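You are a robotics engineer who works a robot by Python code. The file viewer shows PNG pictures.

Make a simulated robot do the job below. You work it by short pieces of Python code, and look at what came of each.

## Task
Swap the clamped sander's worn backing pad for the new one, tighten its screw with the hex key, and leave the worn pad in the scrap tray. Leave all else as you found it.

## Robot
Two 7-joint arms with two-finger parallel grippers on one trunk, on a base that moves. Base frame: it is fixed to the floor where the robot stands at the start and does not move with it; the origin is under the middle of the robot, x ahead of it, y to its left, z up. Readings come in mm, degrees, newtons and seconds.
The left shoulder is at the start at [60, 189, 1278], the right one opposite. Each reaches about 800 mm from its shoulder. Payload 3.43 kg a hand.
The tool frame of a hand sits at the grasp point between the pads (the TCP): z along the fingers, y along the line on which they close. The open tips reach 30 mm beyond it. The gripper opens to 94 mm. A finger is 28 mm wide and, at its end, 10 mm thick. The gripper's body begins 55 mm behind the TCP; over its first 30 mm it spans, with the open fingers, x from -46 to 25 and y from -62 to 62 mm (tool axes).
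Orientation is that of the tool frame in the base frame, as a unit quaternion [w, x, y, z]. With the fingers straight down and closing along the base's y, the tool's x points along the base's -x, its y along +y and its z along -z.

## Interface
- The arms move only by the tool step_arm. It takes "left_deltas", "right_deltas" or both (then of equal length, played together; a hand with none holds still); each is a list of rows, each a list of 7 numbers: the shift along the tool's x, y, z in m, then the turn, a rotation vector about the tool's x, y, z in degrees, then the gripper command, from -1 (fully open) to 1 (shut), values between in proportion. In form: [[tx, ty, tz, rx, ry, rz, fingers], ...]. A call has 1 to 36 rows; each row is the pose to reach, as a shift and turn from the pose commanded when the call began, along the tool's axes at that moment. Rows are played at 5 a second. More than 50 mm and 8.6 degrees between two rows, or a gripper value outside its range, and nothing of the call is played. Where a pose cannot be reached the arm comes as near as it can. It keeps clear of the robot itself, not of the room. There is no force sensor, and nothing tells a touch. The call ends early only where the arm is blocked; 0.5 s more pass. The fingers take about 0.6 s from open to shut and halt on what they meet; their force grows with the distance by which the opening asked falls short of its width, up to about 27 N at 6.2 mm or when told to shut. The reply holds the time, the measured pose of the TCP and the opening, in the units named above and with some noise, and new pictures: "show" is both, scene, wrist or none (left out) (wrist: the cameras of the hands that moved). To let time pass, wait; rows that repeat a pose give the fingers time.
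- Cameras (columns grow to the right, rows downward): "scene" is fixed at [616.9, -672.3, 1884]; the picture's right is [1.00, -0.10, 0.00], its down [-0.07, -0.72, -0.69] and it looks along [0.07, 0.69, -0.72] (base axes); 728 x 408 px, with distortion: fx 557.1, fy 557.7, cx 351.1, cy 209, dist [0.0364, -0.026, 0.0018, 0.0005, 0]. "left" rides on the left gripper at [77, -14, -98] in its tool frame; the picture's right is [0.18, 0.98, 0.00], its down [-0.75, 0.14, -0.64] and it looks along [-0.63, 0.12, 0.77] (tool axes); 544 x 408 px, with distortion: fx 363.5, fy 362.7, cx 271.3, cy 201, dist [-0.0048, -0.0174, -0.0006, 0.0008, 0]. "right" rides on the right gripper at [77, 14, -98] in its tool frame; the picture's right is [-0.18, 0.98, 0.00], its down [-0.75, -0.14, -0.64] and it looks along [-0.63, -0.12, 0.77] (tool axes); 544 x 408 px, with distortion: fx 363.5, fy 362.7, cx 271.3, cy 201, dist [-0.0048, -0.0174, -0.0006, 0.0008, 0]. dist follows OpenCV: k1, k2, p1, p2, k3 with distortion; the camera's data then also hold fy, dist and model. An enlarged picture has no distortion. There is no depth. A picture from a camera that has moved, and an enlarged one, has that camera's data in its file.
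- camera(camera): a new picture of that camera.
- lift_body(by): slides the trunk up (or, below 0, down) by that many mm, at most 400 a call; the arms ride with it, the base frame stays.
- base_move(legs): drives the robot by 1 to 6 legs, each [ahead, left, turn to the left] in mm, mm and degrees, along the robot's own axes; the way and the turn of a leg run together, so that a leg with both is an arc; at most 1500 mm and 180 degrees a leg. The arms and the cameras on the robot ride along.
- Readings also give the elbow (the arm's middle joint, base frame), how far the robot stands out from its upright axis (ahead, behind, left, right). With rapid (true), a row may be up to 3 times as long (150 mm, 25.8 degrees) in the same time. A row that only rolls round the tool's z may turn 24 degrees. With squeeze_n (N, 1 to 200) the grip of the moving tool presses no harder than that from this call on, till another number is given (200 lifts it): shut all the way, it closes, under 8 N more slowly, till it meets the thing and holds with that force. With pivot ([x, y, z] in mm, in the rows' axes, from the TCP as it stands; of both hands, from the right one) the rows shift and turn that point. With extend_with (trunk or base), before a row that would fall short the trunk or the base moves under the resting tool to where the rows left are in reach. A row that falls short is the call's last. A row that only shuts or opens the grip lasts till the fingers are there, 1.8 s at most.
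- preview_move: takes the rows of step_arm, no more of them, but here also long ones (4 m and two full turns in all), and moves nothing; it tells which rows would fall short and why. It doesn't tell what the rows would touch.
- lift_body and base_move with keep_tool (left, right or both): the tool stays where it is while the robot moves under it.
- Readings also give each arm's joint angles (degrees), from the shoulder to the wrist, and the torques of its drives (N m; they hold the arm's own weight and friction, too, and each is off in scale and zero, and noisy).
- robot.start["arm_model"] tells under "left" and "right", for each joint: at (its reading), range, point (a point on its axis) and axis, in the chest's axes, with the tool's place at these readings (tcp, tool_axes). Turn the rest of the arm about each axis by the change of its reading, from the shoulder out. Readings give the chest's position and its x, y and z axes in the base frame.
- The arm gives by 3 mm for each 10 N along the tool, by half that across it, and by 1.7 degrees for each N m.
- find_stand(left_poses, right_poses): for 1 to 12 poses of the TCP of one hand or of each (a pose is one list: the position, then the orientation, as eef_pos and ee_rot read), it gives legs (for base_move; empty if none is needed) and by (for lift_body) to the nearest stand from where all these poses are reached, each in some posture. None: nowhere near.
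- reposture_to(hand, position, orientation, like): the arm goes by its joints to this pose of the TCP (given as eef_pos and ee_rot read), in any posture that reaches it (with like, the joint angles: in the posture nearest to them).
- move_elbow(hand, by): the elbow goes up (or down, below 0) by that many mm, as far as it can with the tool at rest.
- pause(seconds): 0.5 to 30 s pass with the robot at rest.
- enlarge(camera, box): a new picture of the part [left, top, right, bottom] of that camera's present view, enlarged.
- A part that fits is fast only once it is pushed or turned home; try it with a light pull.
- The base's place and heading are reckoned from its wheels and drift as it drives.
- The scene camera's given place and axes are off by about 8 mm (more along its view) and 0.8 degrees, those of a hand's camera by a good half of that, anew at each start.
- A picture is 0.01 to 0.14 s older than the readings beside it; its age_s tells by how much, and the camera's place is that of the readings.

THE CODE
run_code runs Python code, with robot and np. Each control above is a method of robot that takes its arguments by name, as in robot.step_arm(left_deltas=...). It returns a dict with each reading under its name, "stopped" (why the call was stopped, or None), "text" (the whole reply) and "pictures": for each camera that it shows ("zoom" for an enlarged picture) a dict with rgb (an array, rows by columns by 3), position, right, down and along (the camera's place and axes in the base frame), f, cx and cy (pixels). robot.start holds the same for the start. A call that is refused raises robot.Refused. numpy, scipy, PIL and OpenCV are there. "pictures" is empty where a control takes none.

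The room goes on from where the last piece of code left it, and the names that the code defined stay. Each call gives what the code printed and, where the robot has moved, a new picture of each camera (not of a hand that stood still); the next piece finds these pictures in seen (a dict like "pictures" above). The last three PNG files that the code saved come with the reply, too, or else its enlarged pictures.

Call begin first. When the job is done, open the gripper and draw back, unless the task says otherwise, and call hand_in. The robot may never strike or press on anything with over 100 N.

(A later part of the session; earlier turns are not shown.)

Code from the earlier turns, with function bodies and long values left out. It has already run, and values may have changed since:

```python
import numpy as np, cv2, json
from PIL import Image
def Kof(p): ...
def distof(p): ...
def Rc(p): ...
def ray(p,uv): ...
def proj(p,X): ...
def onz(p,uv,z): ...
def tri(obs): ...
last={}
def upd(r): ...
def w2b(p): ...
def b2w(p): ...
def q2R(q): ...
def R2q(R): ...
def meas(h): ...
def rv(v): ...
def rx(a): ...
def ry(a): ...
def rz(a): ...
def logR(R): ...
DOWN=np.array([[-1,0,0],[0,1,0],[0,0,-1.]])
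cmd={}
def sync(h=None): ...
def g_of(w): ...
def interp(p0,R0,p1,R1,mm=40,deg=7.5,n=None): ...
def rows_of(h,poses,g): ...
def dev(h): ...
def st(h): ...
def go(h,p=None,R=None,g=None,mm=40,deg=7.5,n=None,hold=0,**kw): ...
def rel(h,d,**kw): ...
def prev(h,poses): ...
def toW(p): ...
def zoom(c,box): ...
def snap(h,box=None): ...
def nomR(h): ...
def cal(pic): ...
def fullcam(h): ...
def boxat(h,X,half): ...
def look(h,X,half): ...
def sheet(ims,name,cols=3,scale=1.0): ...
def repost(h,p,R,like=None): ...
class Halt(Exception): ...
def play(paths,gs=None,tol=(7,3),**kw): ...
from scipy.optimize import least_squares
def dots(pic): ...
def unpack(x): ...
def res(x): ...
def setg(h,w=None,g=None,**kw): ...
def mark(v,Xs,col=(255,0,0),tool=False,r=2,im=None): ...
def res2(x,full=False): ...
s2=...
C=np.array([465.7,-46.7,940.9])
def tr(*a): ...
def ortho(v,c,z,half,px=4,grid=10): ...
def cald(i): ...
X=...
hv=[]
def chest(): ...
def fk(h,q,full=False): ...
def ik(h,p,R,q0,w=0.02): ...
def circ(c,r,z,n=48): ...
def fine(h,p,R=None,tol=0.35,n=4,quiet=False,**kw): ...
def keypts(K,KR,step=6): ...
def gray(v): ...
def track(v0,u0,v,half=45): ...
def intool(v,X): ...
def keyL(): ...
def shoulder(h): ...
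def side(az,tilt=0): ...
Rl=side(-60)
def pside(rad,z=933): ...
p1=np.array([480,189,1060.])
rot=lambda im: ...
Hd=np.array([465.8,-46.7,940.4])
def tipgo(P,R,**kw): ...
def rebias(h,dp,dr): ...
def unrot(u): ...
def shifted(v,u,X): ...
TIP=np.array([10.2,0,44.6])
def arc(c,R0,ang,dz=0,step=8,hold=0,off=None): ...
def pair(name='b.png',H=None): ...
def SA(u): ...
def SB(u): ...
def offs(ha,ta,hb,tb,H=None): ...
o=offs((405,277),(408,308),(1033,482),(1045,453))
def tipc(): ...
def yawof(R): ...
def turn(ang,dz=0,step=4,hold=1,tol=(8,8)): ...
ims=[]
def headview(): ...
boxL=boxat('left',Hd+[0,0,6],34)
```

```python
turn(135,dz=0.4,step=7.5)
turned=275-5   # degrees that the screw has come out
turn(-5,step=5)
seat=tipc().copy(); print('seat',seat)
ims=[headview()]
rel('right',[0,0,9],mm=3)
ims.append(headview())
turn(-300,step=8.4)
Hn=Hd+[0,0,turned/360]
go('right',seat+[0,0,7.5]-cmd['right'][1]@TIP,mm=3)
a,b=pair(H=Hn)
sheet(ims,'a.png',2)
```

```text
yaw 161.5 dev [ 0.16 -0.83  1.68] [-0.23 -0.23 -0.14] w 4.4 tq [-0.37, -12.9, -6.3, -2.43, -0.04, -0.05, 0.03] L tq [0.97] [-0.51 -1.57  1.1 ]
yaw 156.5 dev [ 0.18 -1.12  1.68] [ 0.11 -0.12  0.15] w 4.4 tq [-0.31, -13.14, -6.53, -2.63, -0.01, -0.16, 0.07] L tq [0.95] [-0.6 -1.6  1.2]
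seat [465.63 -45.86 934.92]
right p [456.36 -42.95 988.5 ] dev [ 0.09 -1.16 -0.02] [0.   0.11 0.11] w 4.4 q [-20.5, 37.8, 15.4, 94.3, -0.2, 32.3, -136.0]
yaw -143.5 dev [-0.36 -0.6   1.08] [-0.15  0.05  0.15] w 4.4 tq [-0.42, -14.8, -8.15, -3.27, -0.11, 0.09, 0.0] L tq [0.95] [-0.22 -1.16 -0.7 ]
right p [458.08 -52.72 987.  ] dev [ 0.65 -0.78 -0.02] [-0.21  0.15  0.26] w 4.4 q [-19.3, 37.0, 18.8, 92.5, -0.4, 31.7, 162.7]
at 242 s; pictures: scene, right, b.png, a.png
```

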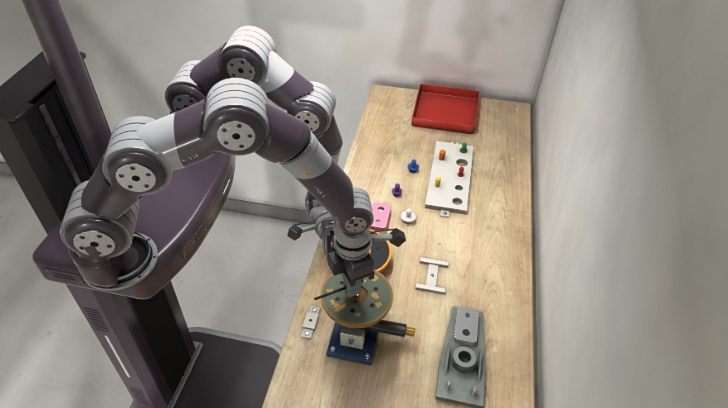

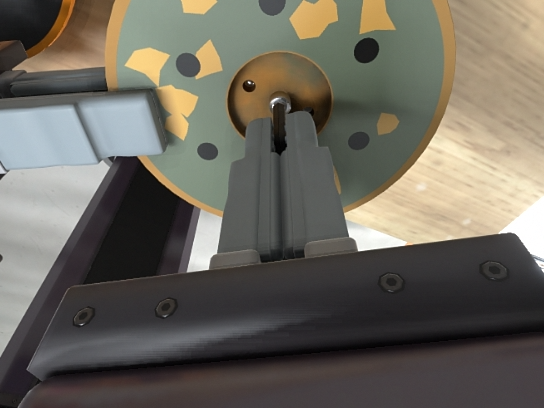

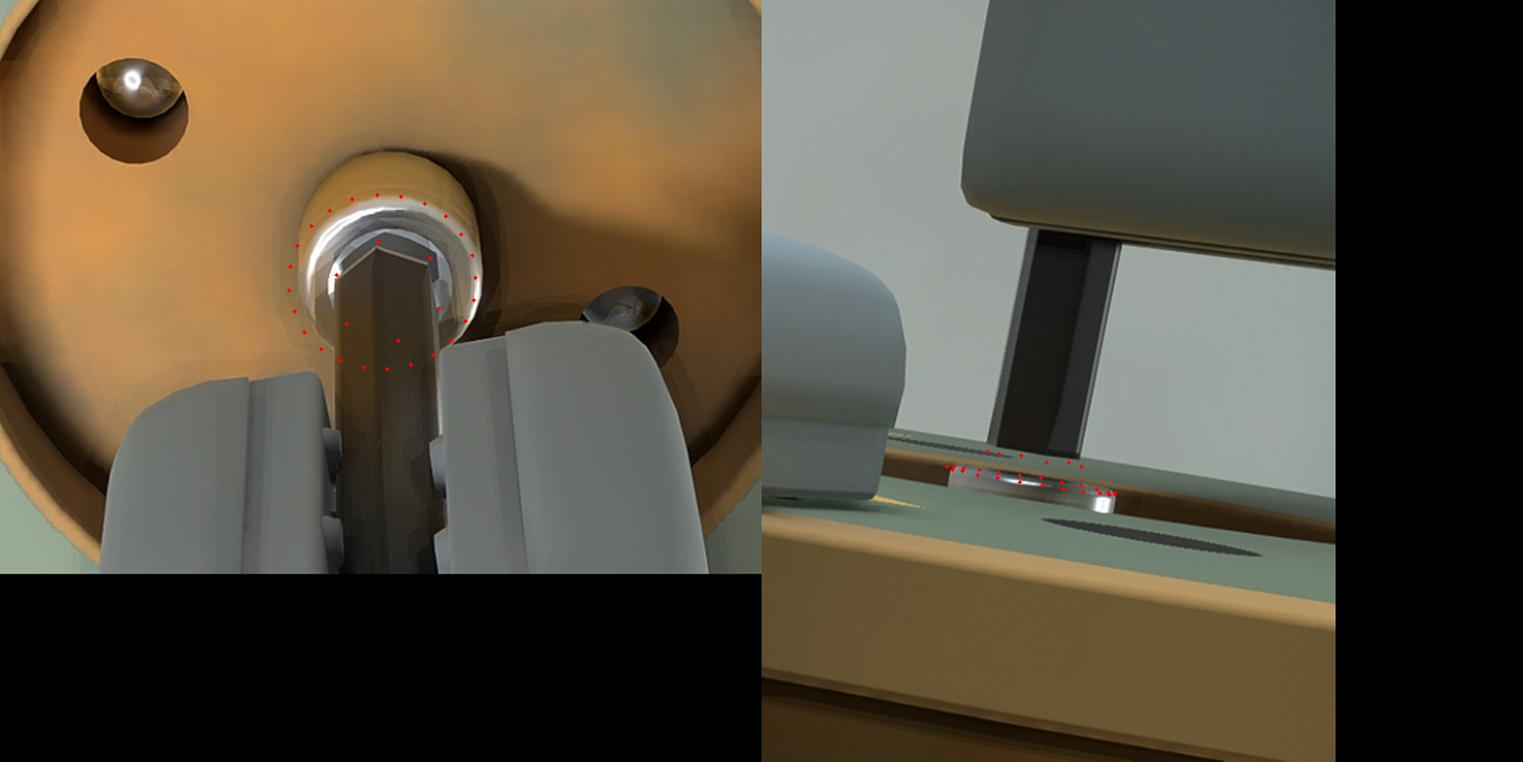

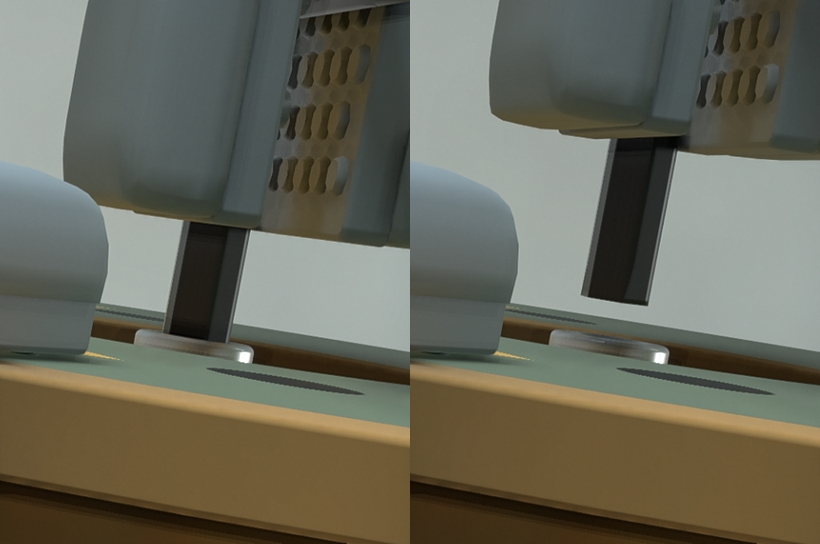

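```python
def seatkey(z):
    go('right',np.r_[seat[:2],z]-cmd['right'][1]@TIP,mm=1.5,quiet=True,hold=1)
    dz=dev('right')[0][2]; t2=last['right_joint torques'][1]
    print('seat dz %.1f t2 %.1f'%(dz,t2),last['right_joint torques'])
    if dz>4.0 or t2>-10.3: raise Halt('not seated')
def stroke_out():
    global turned,seat
    seatkey(seat[2]+0.3); ims.append(headview())
    turn(305,dz=300/360,step=8.4); turn(-5,step=5); turned+=300; seat=seat+[0,0,300/360]
    ims.append(headview())
    go('right',seat+[0,0,9]-cmd['right'][1]@TIP,mm=3,quiet=True); ims.append(headview())
def swing(ang):
    turn(ang,step=8.4)
ims=[]
boxL=boxat('left',Hd+[0,0,8],34)
for i in range(3):
    stroke_out(); swing(-300)
print(turned)
sheet(ims,'a.png',3,0.7)
```

```text
seat dz 0.5 t2 -12.7 [-0.53, -12.72, -6.77, -2.96, -0.01, -0.15, 0.06]
yaw 161.5 dev [ 0.88 -0.8   1.25] [-0.11 -0.    0.26] w 4.4 tq [-0.65, -12.84, -6.64, -2.55, -0.03, -0.04, 0.07] L tq [1.22] [-0.38 -1.32 -0.7 ]
yaw 156.5 dev [ 0.94 -1.18  1.65] [-0.35 -0.21  0.36] w 4.4 tq [-1.37, -12.22, -6.65, -2.94, 0.19, -0.06, -0.03] L tq [0.95] [-0.38 -1.32 -0.7 ]
yaw -143.5 dev [ 0.59 -1.54  1.55] [-0.15 -0.21  0.03] w 4.4 tq [-0.36, -14.37, -8.35, -3.6, -0.1, 0.02, 0.04] L tq [1.31] [-0.22 -1.16 -0.7 ]
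seat dz 0.8 t2 -12.7 [-0.33, -12.72, -6.84, -2.81, 0.07, -0.16, -0.01]
yaw 161.5 dev [ 0.29 -2.16  2.32] [-0.46 -0.23  0.11] w 4.4 tq [-0.31, -13.06, -7.62, -3.15, 0.16, -0.12, 0.04] L tq [1.03] [-0.25 -1.38 -0.7 ]
yaw 156.5 dev [ 0.28 -2.36  2.32] [-0.   -0.11  0.51] w 4.4 tq [-1.01, -13.72, -7.03, -2.37, 0.23, 0.06, 0.01] L tq [1.14] [-0.16 -1.35 -0.7 ]
yaw -143.5 dev [-0.24  1.24 -0.38] [-0.26  0.25  0.15] w 4.4 tq [-0.38, -14.6, -8.25, -3.42, -0.01, -0.06, 0.03] L tq [1.07] [-0.19 -1.26 -0.7 ]
seat dz 1.3 t2 -13.5 [-0.34, -13.51, -7.32, -3.08, 0.06, -0.26, 0.0]
yaw 161.5 dev [-0.13  0.02  0.48] [-0.11  0.11  0.26] w 4.4 tq [-0.91, -11.68, -6.89, -2.83, 0.24, -0.02, 0.03] L tq [1.07] [-0.44 -1.45 -0.7 ]
yaw 156.5 dev [-0.67 -0.46  1.48] [-0.46 -0.1   0.11] w 4.4 tq [-1.38, -11.89, -6.36, -2.44, 0.23, 0.08, -0.04] L tq [0.99] [-0.25 -1.38 -0.7 ]
yaw -143.5 dev [ 0.65 -0.78  0.48] [-0.16  0.3   0.26] w 4.4 tq [0.24, -15.13, -8.33, -3.26, 0.0, -0.08, -0.02] L tq [1.21] [-0.19 -1.26 -0.7 ]
1170
at 299 s; pictures: scene, right, a.png
```

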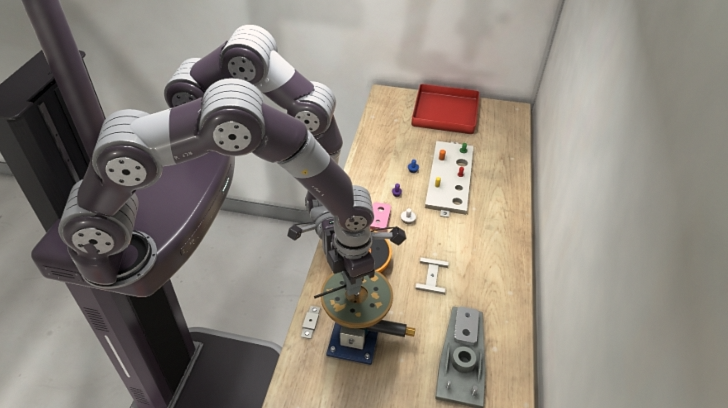

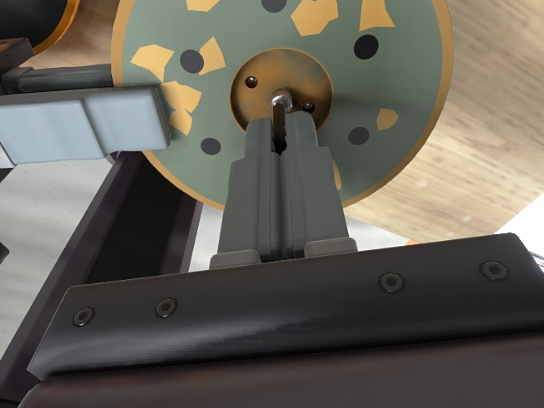

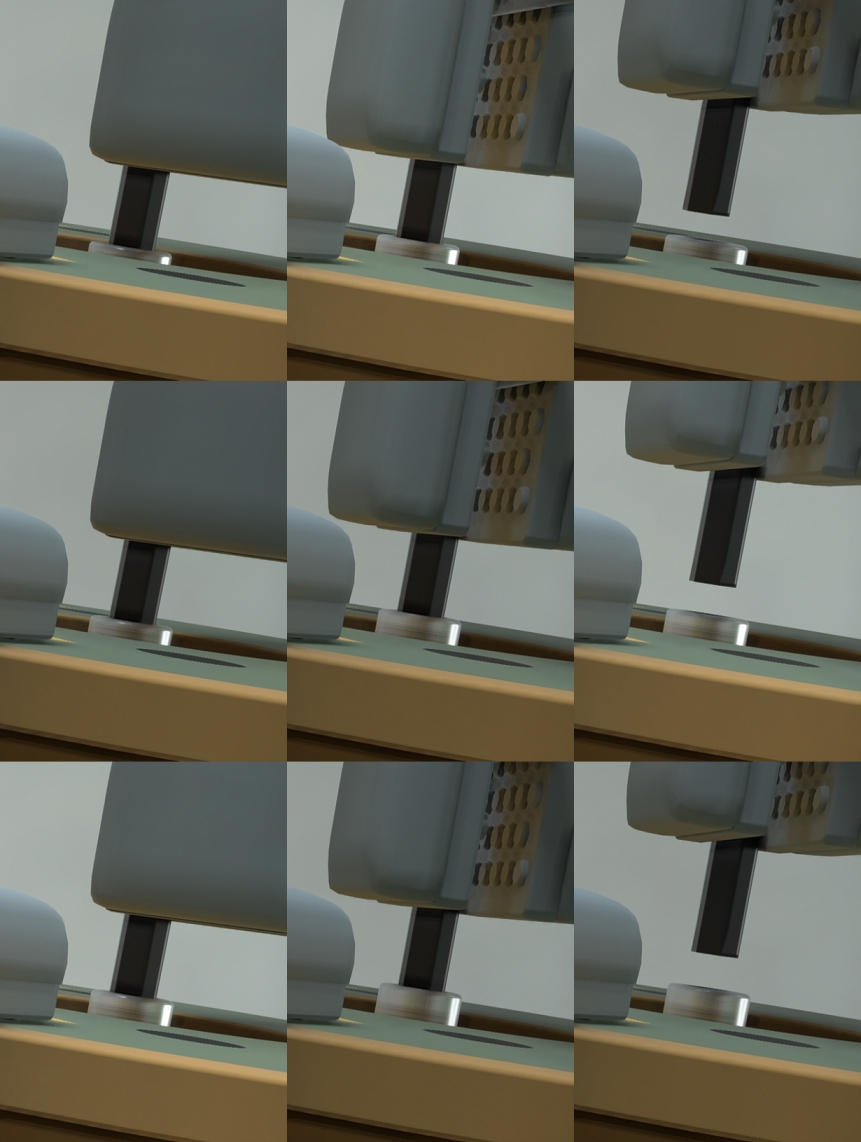

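```python
def hl(im):
    g=im.min(axis=2); sub=g[250:420,200:290]>225
    ys,xs=np.nonzero(sub); return (ys.min()+250,ys.max()+250,round(xs.mean()+200,1)) if len(ys) else None
print([hl(i) for i in ims])
Hn=Hd+[0,0,turned/360]
go('right',seat+[0,0,7.5]-cmd['right'][1]@TIP,mm=3)
a,b=pair(H=Hn)
```

```text
[(np.int64(367), np.int64(377), np.float64(235.8)), (np.int64(358), np.int64(377), np.float64(236.1)), (np.int64(358), np.int64(377), np.float64(238.0)), (np.int64(358), np.int64(377), np.float64(236.1)), (np.int64(348), np.int64(377), np.float64(237.4)), (np.int64(348), np.int64(377), np.float64(238.8)), (np.int64(348), np.int64(377), np.float64(236.7)), (np.int64(339), np.int64(376), np.float64(237.6)), (np.int64(339), np.int64(377), np.float64(239.6))]
right p [458.52 -51.83 989.9 ] dev [1.09 0.1  0.38] [-0.16  0.3   0.39] w 4.4 q [-19.2, 32.7, 28.3, 85.8, 0.0, 33.5, 162.3]
at 300 s; pictures: scene, b.png
```

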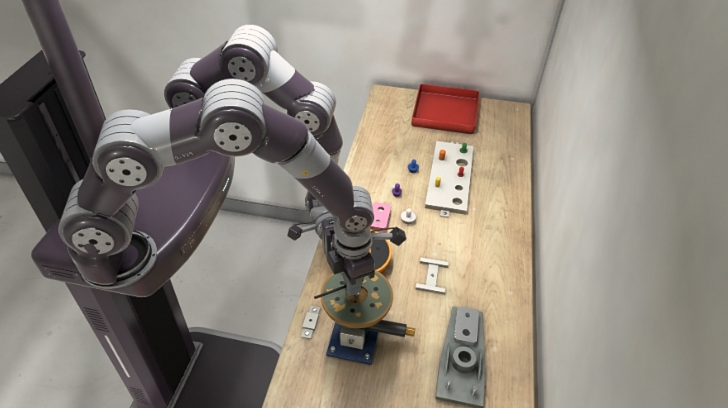

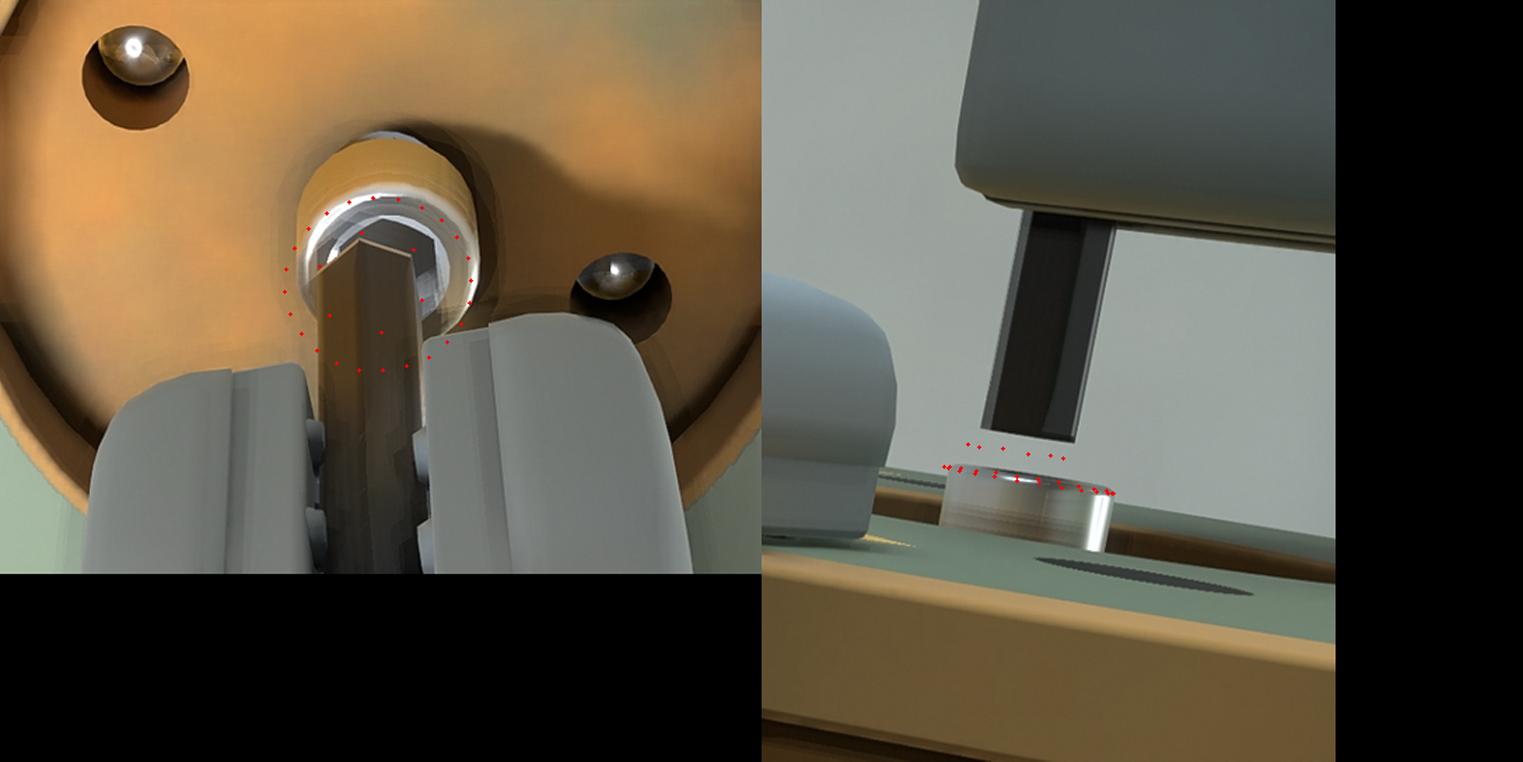

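```python
o=offs((388,268),(371,291),(1030,480),(1028,435),H=Hn)
def head_in_tool(v,u,zt):
    c=cal(v); o_,d=ray(c,u); o_=(o_-v['tp'])@v['tR']; d=d@v['tR']; return o_+d*(zt-o_[2])/d[2]
REF=dict(v=a,u=np.array(SA((388,268))),o=o.copy(),box=boxat('right',Hn,34))
def findhead(v):
    g0=gray(REF['v']);g=gray(v); x,y=np.round(REF['u']).astype(int)
    t=g0[y-95:y-35,x-70:x+70]; m=cv2.matchTemplate(g,t,cv2.TM_CCOEFF_NORMED); _,mx,_,(i,j)=cv2.minMaxLoc(m)
    return REF['u']+[i-(x-70),j-(y-95)],mx
def centre(n=3):
    "key tip about 2.5 mm over the head"
    for i in range(n):
        v=snap('right',REF['box']); u,mx=findhead(v); zt=TIP[2]+REF['o'][2]
        dh=head_in_tool(v,u,zt)-head_in_tool(REF['v'],REF['u'],zt)
        e=REF['o']-v['tR']@dh; e[2]=0
        print('  centre',e[:2],'match %.2f'%mx)
        if mx<0.6 or np.linalg.norm(e)>3: raise Halt('lost head')
        if np.linalg.norm(e)<0.4: break
        rel('right',-e*0.8,quiet=True); seat[:2]=tipc()[:2]
    return v
ims=[]
for i in range(2):
    centre(); stroke_out(); swing(-300)
    go('right',seat+[0,0,7.5]-cmd['right'][1]@TIP,mm=3,quiet=True)
print(turned,[hl(i) for i in ims])
sheet(ims,'a.png',3,0.7)
```

```text
tip - head [-0.36  0.92  2.71] [0.09 0.09]
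  centre [-0.42  0.89] match 0.99
  centre [-0.09  0.05] match 0.99
seat dz 0.5 t2 -12.9 [-0.28, -12.91, -7.63, -3.57, 0.03, -0.31, 0.0]
yaw 161.5 dev [-0.56  0.07  0.55] [-0.11 -0.11  0.11] w 4.4 tq [-0.42, -13.51, -6.98, -2.37, -0.02, 0.2, 0.04] L tq [1.2] [-0.35 -1.1  -0.7 ]
yaw 156.5 dev [-0.31 -0.25  0.85] [-0.01 -0.23  0.51] w 4.4 tq [-0.66, -12.95, -7.65, -2.97, -0.1, 0.23, 0.05] L tq [0.97] [-0.22 -1.16 -0.7 ]
yaw -143.5 dev [-0.47 -0.23 -0.05] [0.   0.   0.03] w 4.4 tq [-0.35, -14.6, -8.41, -3.52, -0.07, 0.05, -0.03] L tq [0.95] [-0.19 -1.26 -0.7 ]
  centre [-0.74 -0.28] match 0.95
  centre [0.33 0.09] match 0.93
seat dz 2.2 t2 -13.8 [-0.19, -13.76, -7.36, -3.02, 0.11, -0.22, -0.01]
yaw 161.5 dev [-0.9   0.99  1.52] [-0.34  0.34  0.11] w 4.4 tq [-0.16, -13.99, -8.43, -3.75, -0.14, -0.38, 0.04] L tq [1.16] [-0.45 -1.13 -0.6 ]
yaw 156.5 dev [-0.18  0.19  2.02] [-0.21  0.35  0.26] w 4.4 tq [-0.34, -14.61, -8.38, -3.94, -0.17, -0.77, 0.01] L tq [1.28] [-0.35 -1.1  -0.6 ]
yaw -143.5 dev [ 1.44  0.28 -0.98] [-0.21  0.15  0.15] w 4.4 tq [-0.47, -15.31, -8.48, -3.38, 0.04, 0.03, -0.01] L tq [1.36] [-0.22 -1.16 -0.7 ]
1770 [(np.int64(338), np.int64(377), np.float64(239.1)), (np.int64(329), np.int64(377), np.float64(240.5)), (np.int64(329), np.int64(377), np.float64(240.4)), (np.int64(329), np.int64(377), np.float64(240.4)), (np.int64(319), np.int64(377), np.float64(241.6)), (np.int64(319), np.int64(377), np.float64(241.5))]
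at 342 s; pictures: scene, a.png
```

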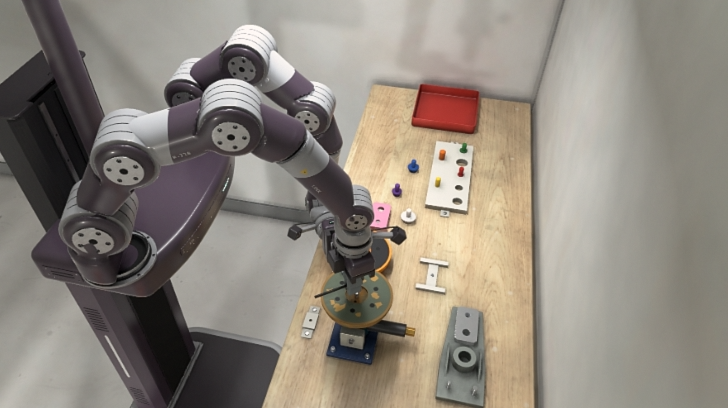

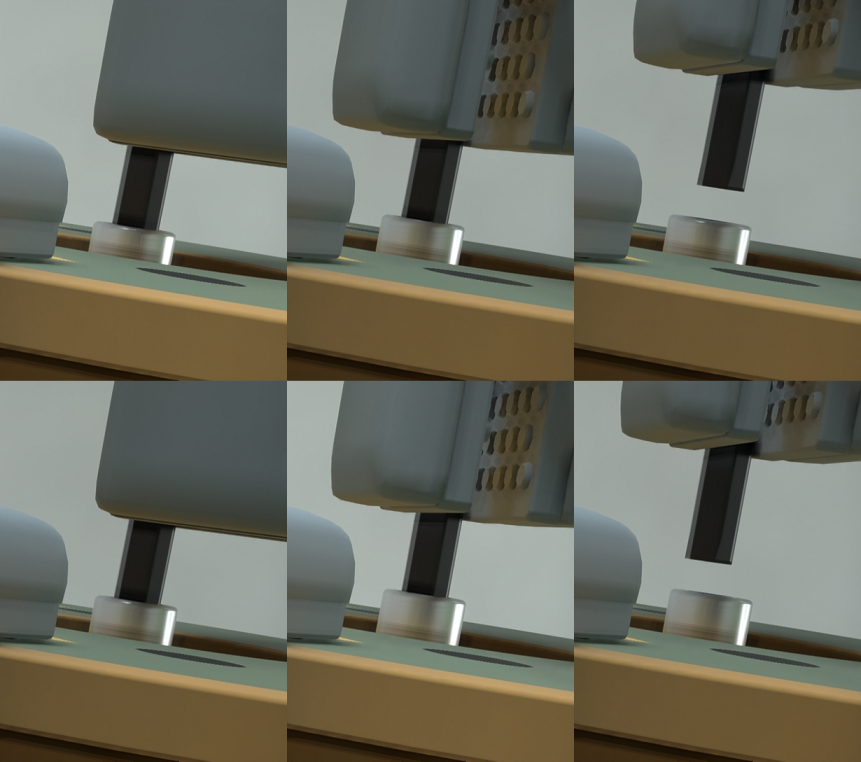

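```python
NOM=np.array([465.7,-46.2]); print(seat)
def stroke_out():
    global turned,seat
    seatkey(seat[2]+0.5); seat[:2]=NOM; go('right',seat+[0,0,0.5]-cmd['right'][1]@TIP,quiet=True); ims.append(headview())
    turn(305,dz=300/360,step=8.4); turn(-5,step=5); turned+=300; seat=seat+[0,0,300/360]
    ims.append(headview())
    go('right',seat+[0,0,9]-cmd['right'][1]@TIP,mm=3,quiet=True); ims.append(headview())
ims=[]
for i in range(3):
    centre(); stroke_out(); h0,h1=hl(ims[-3]),hl(ims[-1]); print('head',h0,h1)
    if h0 is None or h1 is None or not(8<=h0[0]-h1[0]<=12): break
    swing(-300); go('right',seat+[0,0,7.5]-cmd['right'][1]@TIP,mm=3,quiet=True)
print(turned)
sheet(ims,'a.png',3,0.7)
```

```text
[466.55 -46.35 939.08]
  centre [0.66 0.34] match 0.92
  centre [ 0.27 -0.52] match 0.94
  centre [0.1  0.56] match 0.95
seat dz 0.1 t2 -13.2 [-0.17, -13.2, -7.65, -3.29, -0.01, -0.08, 0.04]
yaw 161.5 dev [-0.36 -0.75  0.48] [-0.11  0.11  0.  ] w 4.4 tq [-0.63, -14.27, -8.66, -3.65, -0.06, 0.15, 0.05] L tq [1.08] [-0.22 -1.16 -0.7 ]
yaw 156.5 dev [ 0.4  -1.01 -0.32] [-0.12 -0.22  0.26] w 4.4 tq [0.03, -14.83, -8.35, -3.42, 0.0, 0.0, 0.0] L tq [0.89] [-0.32 -1.19 -0.7 ]
head (np.int64(319), np.int64(377), np.float64(241.4)) (np.int64(318), np.int64(377), np.float64(241.2))
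2070
at 357 s; pictures: scene, right, a.png
```

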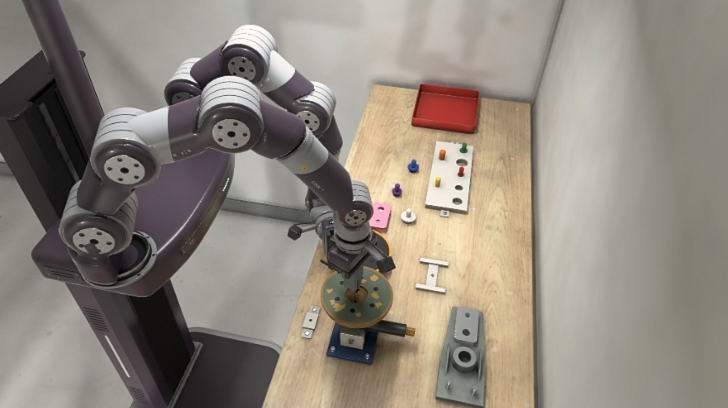

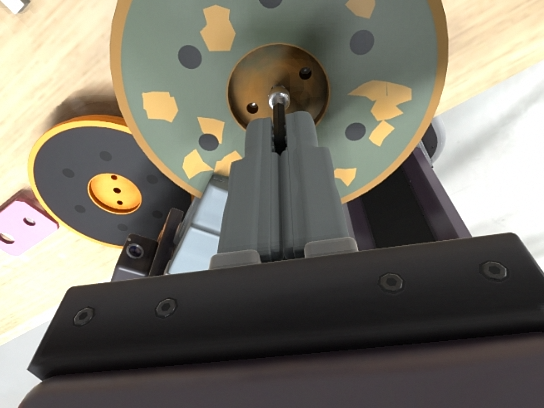

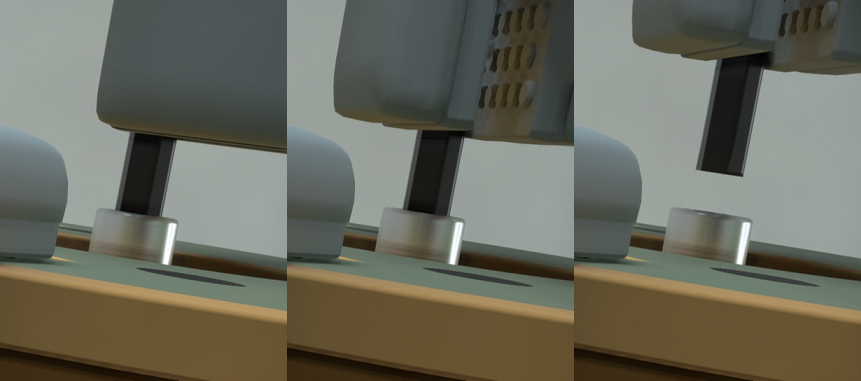

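```python
rel('right',[0,0,40],mm=20)
go('right',[430,-130,1050],rz(60)@DOWN)
go('right',[430,-200,1060],DOWN)
fa=snap('right')
print('edge',onz(cal(hv[1]),(0,68),800),onz(cal(hv[1]),(330,1),800))
print('plate corners',onz(cal(hv[1]),(225,158),808),onz(cal(hv[1]),(398,130),808))
Image.fromarray(ortho(fa,(440,-200),800,180,2,grid=40)).save('a.png')
go('right',[330,-400,1060],rz(-30)@DOWN)
setg('left',36)
go('left',pside(135,934),Rl,mm=15)
go('left',pside(140,1010),Rl)
for c in([400,-220],[410,-215]):
    print(ik('left',np.r_[c,846.],rz(0)@DOWN,[-50,70,10,55,0,45,50]))
```

```text
right p [ 456.39  -42.73 1034.4 ] dev [ 0.05 -0.6   0.88] [-0.12 -0.11  0.26] w 4.4 q [-20.6, 26.9, 27.8, 86.1, -0.3, 39.0, -136.0]
right p [ 430.24 -130.76 1050.1 ] dev [ 0.24 -0.76  0.1 ] [-0.06  0.25 -0.08] w 4.4 q [-9.3, 16.8, 30.9, 96.7, -0.2, 35.7, -50.5]
right p [ 430.56 -201.28 1061.2 ] dev [ 0.56 -1.28  1.2 ] [-0.04  0.23 -0.17] w 4.4 q [1.6, 15.0, 30.4, 97.8, -0.3, 36.9, -1.4]
edge [ 311.09 -265.51  800.  ] [312.63 -23.16 800.  ]
plate corners [ 413.04 -120.26  808.  ] [412.19  21.19 808.  ]
right p [ 331.11 -399.64 1060.6 ] dev [1.11 0.36 0.6 ] [-0.21  0.25 -0.07] w 4.4 q [37.8, 10.4, 32.4, 103.6, -0.5, 33.6, -7.4]
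left p [423.7   25.49 932.5 ] dev [-0.   -0.56 -1.  ] [0.15 0.25 0.39] w 35.5 q [3.5, 54.1, 66.2, 65.1, -63.2, -92.4, 85.2]
left p [398.25  69.77 933.8 ] dev [ 0.05 -0.44 -0.2 ] [0.15 0.25 0.39] w 35.5 q [14.3, 52.8, 68.4, 67.4, -74.1, -92.2, 81.8]
left p [ 394.51   73.67 1008.9 ] dev [-1.19 -0.87 -1.1 ] [ 0.21 -0.08  0.06] w 35.5 q [15.6, 34.2, 69.7, 82.8, -75.5, -91.6, 83.2]
(array([-50.28,  80.12,   8.08,  47.36,   0.05,  44.42,  50.34]), 0.004221374820138063)
(array([-49.11,  80.99,   7.44,  46.32,   0.05,  45.23,  49.17]), 0.00516817763392672)
at 368 s; pictures: scene, right, left, a.png
```

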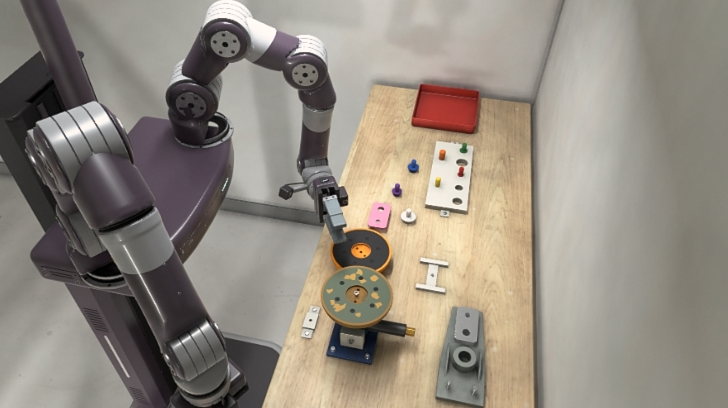

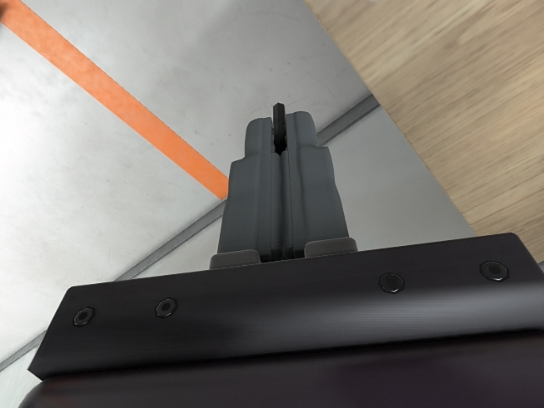

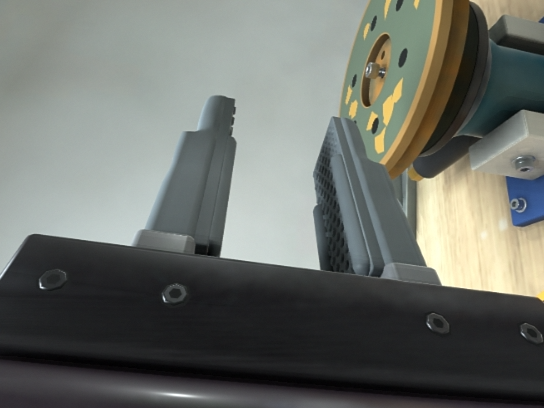

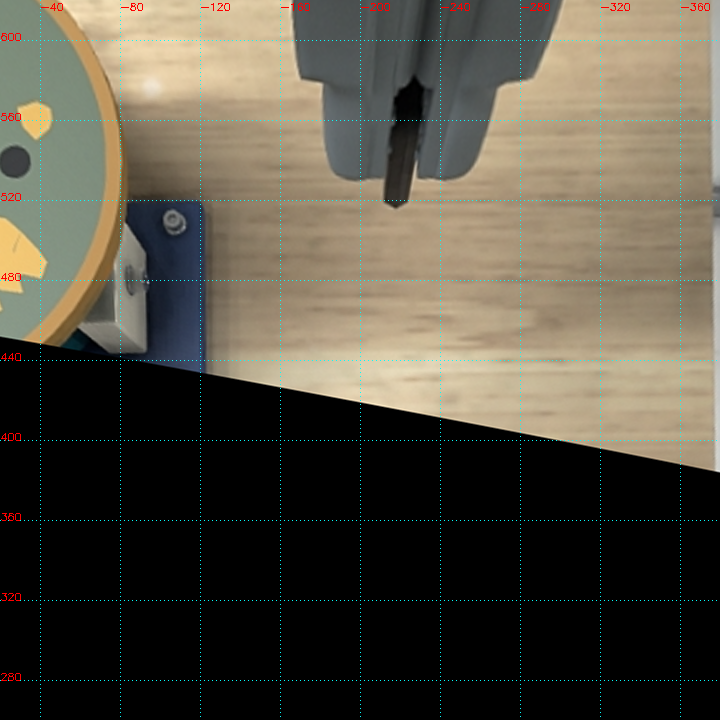

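```python
go('left',[440,130,1030],side(-30)); go('left',p1,side(0)); go('left',p1,rz(90)@DOWN,deg=6)
Rp=rz(90.9)@DOWN
print(Rp[:,1])
# inner finger back at 6.3 mm from the centre with the opening 62
def pinch_pos(c,R,w,inner,z): return np.r_[(np.array(c[:2])+R[:2,1]*(inner+w/2)),z]
go('left',pinch_pos(C,Rp,63,16.3,1020),Rp,g=g_of(63))
go('left',pinch_pos(C,Rp,63,16.3,982),Rp,mm=15)
a=look('left',Hd,60)
def fingerpts(w,z=30): return [[x,s*(w/2+t),z] for x in(-13.7,13.7) for s in(-1,1) for t in(0,10)]
Image.fromarray(mark(a,np.r_[circ(C,22.5,940.9),circ(C,5,945.4,16)],r=1)).save('a.png')
```

```text
left p [ 437.6   130.07 1028.8 ] dev [-2.4   0.07 -1.2 ] [ 0.08 -0.35 -0.07] w 35.5 q [12.9, 27.9, 72.3, 91.5, -43.5, -98.8, 81.7]
left p [ 478.92  187.97 1058.8 ] dev [-1.08 -1.03 -1.2 ] [ 0.16  0.08 -0.12] w 35.5 q [0.4, 22.0, 69.0, 97.6, -0.3, -98.6, 89.9]
left p [ 479.14  187.62 1058.7 ] dev [-0.86 -1.38 -1.3 ] [ 0.12 -0.23  0.06] w 35.5 q [0.1, 26.9, 20.3, 92.0, 0.0, 40.7, 90.1]
[-1.   -0.02  0.  ]
left p [ 416.79  -47.69 1019.3 ] dev [-1.11 -0.24 -0.7 ] [ 0.12 -0.23  0.14] w 62.4 q [-33.7, 32.3, 22.2, 88.4, -0.3, 36.8, 125.1]
left p [417.74 -48.63 981.7 ] dev [-0.16 -1.18 -0.3 ] [-0.04 -0.25  0.14] w 62.4 q [-33.7, 36.8, 24.2, 86.7, -0.1, 32.1, 125.0]
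at 377 s; pictures: scene, left, a.png
```

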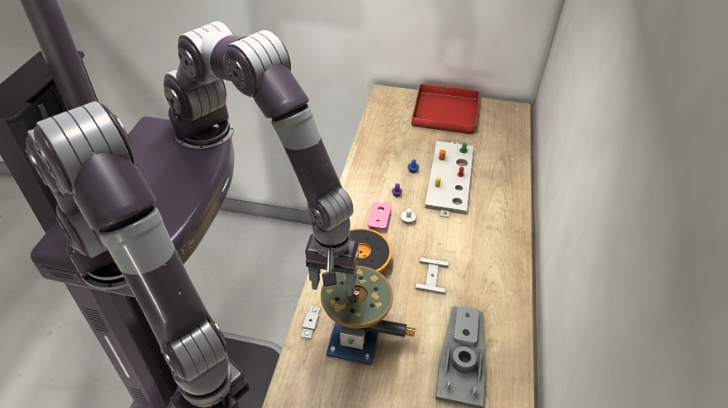

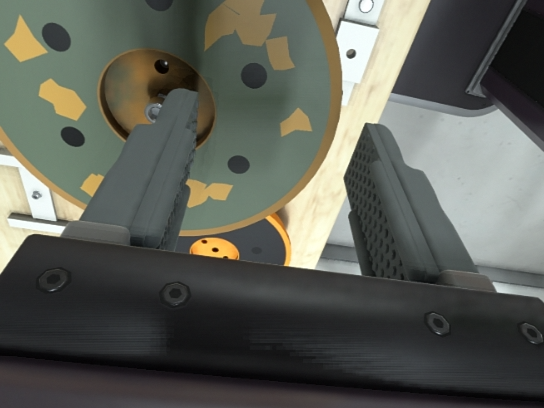

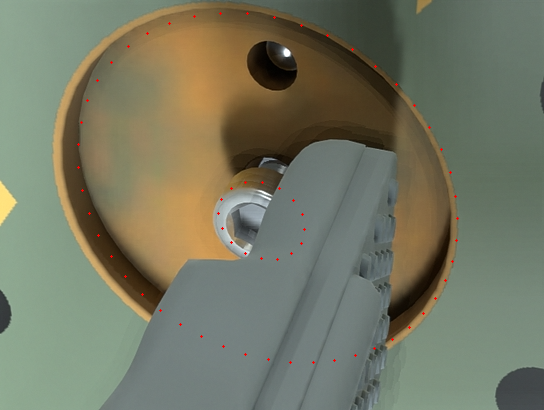

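```python
PA=np.array([465.85,-61.65,934.9]); PB=np.array([465.4,-31.73,934.9])
print('pin',onz(cal(a),(272.5,65.5),934.9)-PA)
w_=snap('left',[20,0,320,225]); 
for u in dots(w_):
    Y=onz(cal(w_),u,940.9); k=np.argmin(np.linalg.norm(X-Y,axis=1)); print(u,Y-X[k])
print(intool(a,C))
for u in [(63,140),(225,8),(455,225)]:
    Y=onz(cal(a),u,940.9); print(Y-C,np.linalg.norm((Y-C)[:2]))
```

```text
pin [1.28 0.32 0.  ]
Traceback (most recent call last):
  File "code51", line 6, in <module>
    Y=onz(cal(w_),u,940.9); k=np.argmin(np.linalg.norm(X-Y,axis=1)); print(u,Y-X[k])
                                        ~~~~~~~~~~~~~~^^^^^^^^^^^^
numpy.exceptions.AxisError: axis 1 is out of bounds for array of dimension 1
at 378 s; pictures: scene, 523_zoom.png
```

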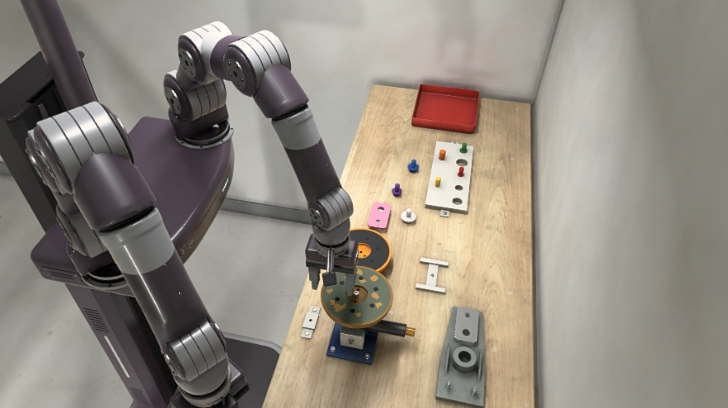

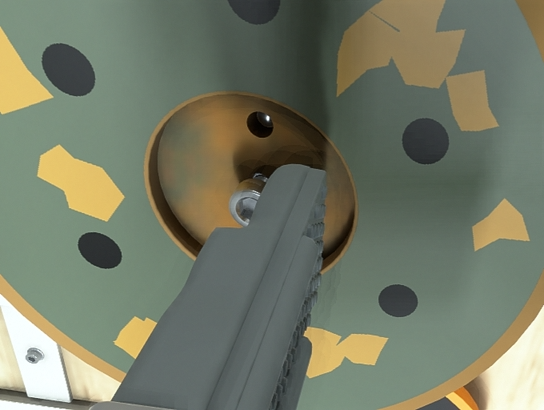

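```python
DOTS=s2.x[12:30].reshape(6,3).copy()
def fitpad(v,us=None):
    us=dots(v) if us is None else us; c=cal(v); pr=[]
    for u in us:
        Y=onz(c,u,940.9); d=np.linalg.norm(DOTS-Y,axis=1)
        if d.min()<8: pr.append((u,DOTS[d.argmin()]))
    f=lambda x: np.concatenate([proj(c,C+x[:3]+rz(x[3])@(D_-C))[0]-u for u,D_ in pr])
    s_=least_squares(f,np.zeros(4)); print(len(pr),'shift',s_.x,'res',np.abs(s_.fun).max(),'centre in tool',intool(v,C+s_.x[:3])); return C+s_.x[:3]
Cc=fitpad(w_)
for u in [(63,140),(225,8),(455,225)]:
    Y=onz(cal(a),u,Cc[2]); print(Y-Cc,np.linalg.norm((Y-Cc)[:2]))
```

```text
4 shift [1.47 0.34 0.55 0.01] res 0.24336113874113607 centre in tool [ -1.21 -49.65  40.77]
[22.27 -3.74  0.  ] 22.586215251100036
[  3.63 -22.91   0.  ] 23.2004962867428
[-23.68  -2.61   0.  ] 23.821845429733592
at 378 s; pictures: none, as the robot has not moved
```

```python
def toolshift(h,d,**kw): return rel(h,cmd[h][1]@np.array(d,float),**kw)
setg('left',70); setg('left',60.8)
toolshift('left',[-1.2,-3.15,7],mm=4)
w_=snap('left',[10,0,330,240]); Cc=fitpad(w_); ct=intool(w_,Cc)
print(last['left_joint torques'])
```

```text
left p [418.5  -48.06 981.6 ] dev [ 0.6  -0.61 -0.4 ] [-0.07 -0.09  0.14] w 70.4 q [-33.6, 36.7, 24.2, 86.7, -0.2, 32.2, 124.9]
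left p [418.28 -48.35 981.7 ] dev [ 0.38 -0.89 -0.3 ] [ 0.03 -0.16  0.14] w 60.6 q [-33.6, 36.7, 24.1, 86.7, -0.2, 32.4, 125.0]
left p [420.33 -47.23 973.7 ] dev [-0.71 -1.03 -1.3 ] [0.16 0.03 0.23] w 60.6 q [-33.3, 38.1, 24.3, 85.8, -0.2, 31.9, 124.6]
4 shift [ 1.25  0.08 -0.25  0.07] res 0.27336373558858895 centre in tool [  0.17 -46.36  33.26]
[1.02, -13.75, -8.84, -3.89, 0.16, 0.01, -0.02]
at 381 s; pictures: scene, left, 529_zoom.png
```

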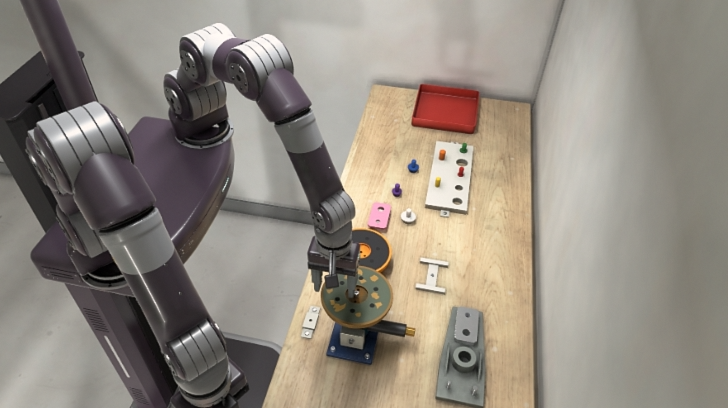

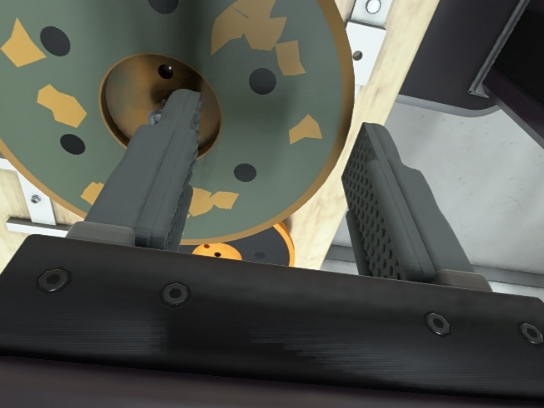

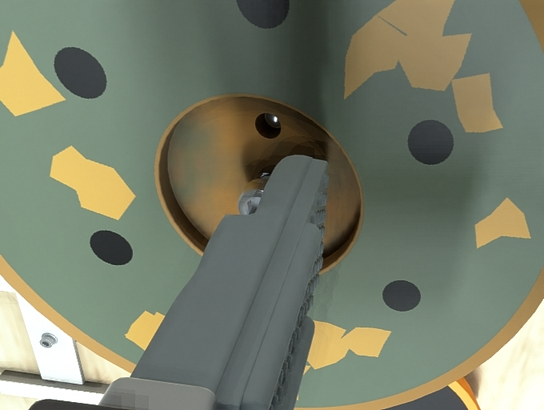

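```python
toolshift('left',[0,0,ct[2]-24.7],mm=2); print(last['left_joint torques'])
w_=snap('left',[10,0,330,240]); Cc=fitpad(w_); ct=intool(w_,Cc)
if ct[2]<25.6:
    setg('left',g=1); w_=snap('left',[10,0,330,240]); Cc=fitpad(w_); print(last['left_joint torques'])
```

```text
left p [419.19 -46.67 964.4 ] dev [-1.85 -0.46 -2.04] [ 0.19 -0.13  0.23] w 60.6 q [-33.3, 39.1, 24.7, 85.3, -0.2, 30.8, 124.7]
[0.45, -14.1, -8.74, -3.89, 0.1, -0.1, -0.04]
4 shift [ 0.04  0.59 -0.73  0.02] res 0.4433683930822667 centre in tool [  0.22 -46.53  24.44]
left p [419.13 -47.11 964.8 ] dev [-1.91 -0.91 -1.64] [0.23 0.12 0.23] w 56.4 q [-33.3, 39.3, 24.5, 85.0, -0.1, 31.4, 124.5]
4 shift [ 0.21  0.61 -0.75  0.04] res 0.34161565676794226 centre in tool [  0.01 -46.84  24.55]
[1.74, -14.21, -9.59, -4.9, 0.01, -0.4, -0.01]
at 384 s; pictures: scene, left, 533_zoom.png, 536_zoom.png
```

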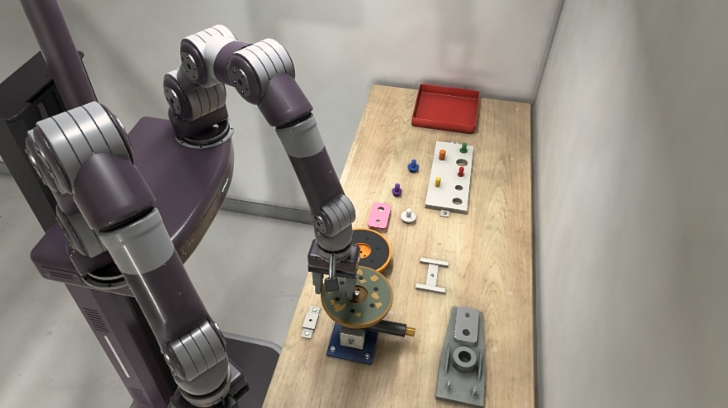

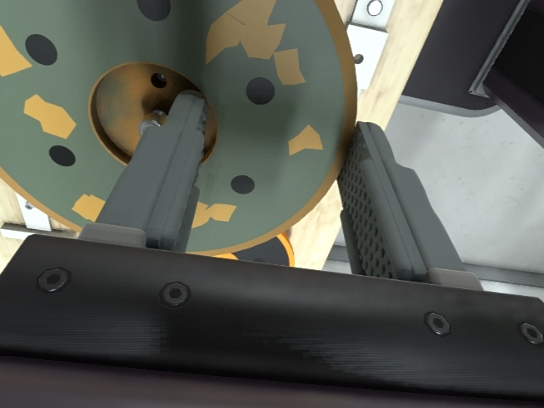

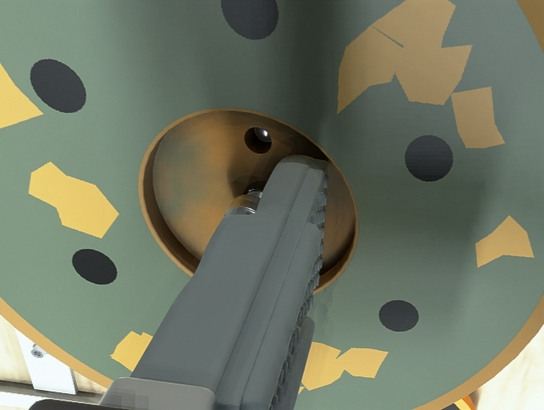

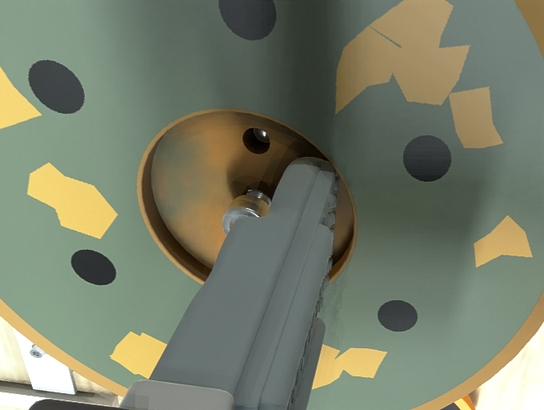

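```python
padcmd=(cmd['left'][0].copy(),cmd['left'][1].copy())
ims=[]
for dz in (3,4,4,5):
    rel('left',[0,0,dz],mm=2,quiet=True); w_=snap('left',[10,0,330,240]); ims.append(w_)
    print(dz,dev('left')[0],last['left_joint torques'],last['left_grip_width'],np.array(dots(w_)).round(0).tolist())
    if last['left_joint torques'][1]<-18.5: break
sheet(ims,'a.png',2)
zoom('scene',[310,240,410,340])
```

```text
3 [-0.29 -1.63 -1.84] [1.68, -14.97, -10.1, -5.23, -0.07, -0.47, -0.02] 56.1 [[397.0, 315.0], [93.0, 267.0], [427.0, 159.0], [56.0, 87.0], [256.0, 140.0]]
4 [-0.16 -2.64 -1.24] [0.96, -14.3, -9.22, -4.26, 0.14, -0.03, -0.04] 56.1 [[397.0, 315.0], [93.0, 267.0], [426.0, 159.0], [56.0, 87.0]]
4 [ 0.02 -0.36 -1.04] [0.92, -14.2, -9.2, -4.45, 0.14, -0.05, -0.01] 56.1 [[397.0, 315.0], [93.0, 267.0], [426.0, 159.0], [56.0, 87.0]]
5 [ 0.34 -1.31 -0.54] [1.05, -13.53, -8.82, -4.21, 0.16, 0.01, -0.05] 0.2 [[268.0, 317.0], [125.0, 231.0], [432.0, 127.0], [98.0, 61.0]]
at 390 s; pictures: scene, left, a.png
```

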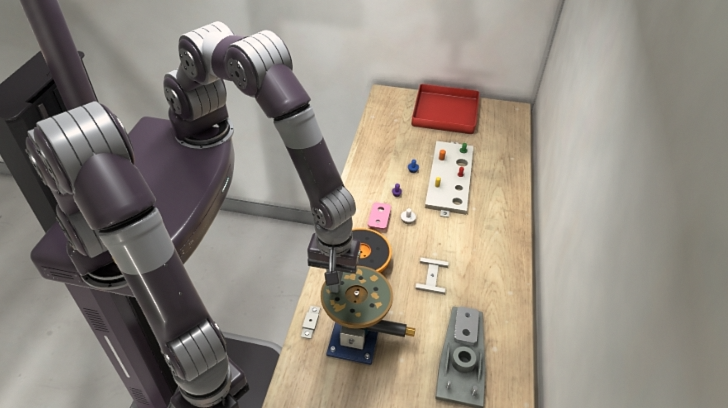

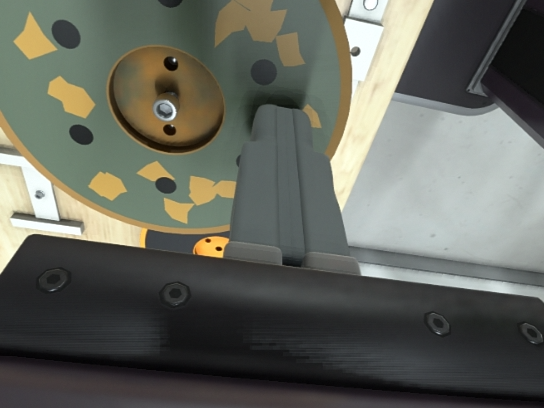

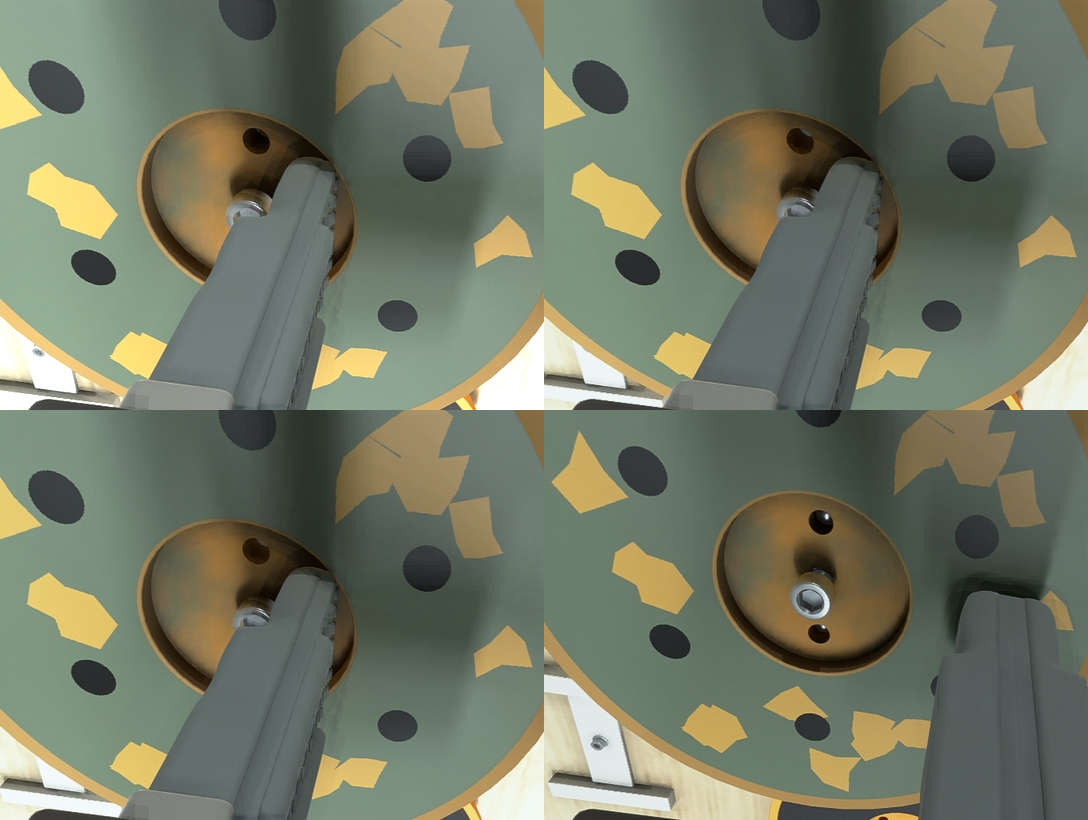

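```python
rel('left',[0,0,25],mm=15)
HS=Hd+[0,0,5]
SX=6.
go('left',HS+[SX,0,50],DOWN,g=g_of(24))
go('left',HS+[SX,0,40],DOWN,mm=10)
w_=snap('left',[120,0,440,240]); Cc=fitpad(w_)
a=look('left',HS,34)
Image.fromarray(mark(a,circ(Cc,5,Cc[2]+4.5,24),r=1)).save('a.png')
```

```text
left p [ 418.85  -47.84 1005.5 ] dev [-2.19 -1.64 -1.94] [-0.09  0.07  0.07] w 0.2 q [-33.2, 34.0, 23.0, 87.4, 0.1, 35.5, 124.2]
left p [470.42 -47.38 994.8 ] dev [-1.38 -0.68 -0.6 ] [-0.02  0.11 -0.19] w 23.9 q [-29.9, 43.4, 19.2, 75.9, 0.0, 41.3, 29.8]
left p [469.79 -47.38 985.  ] dev [-2.01 -0.68 -0.4 ] [0.11 0.02 0.06] w 23.9 q [-29.8, 44.4, 19.7, 75.6, 0.0, 40.3, 29.9]
3 shift [-0.88 -0.03  0.13  0.28] res 0.20203434598960257 centre in tool [ 5.14  0.52 44.06]
at 395 s; pictures: scene, left, a.png
```

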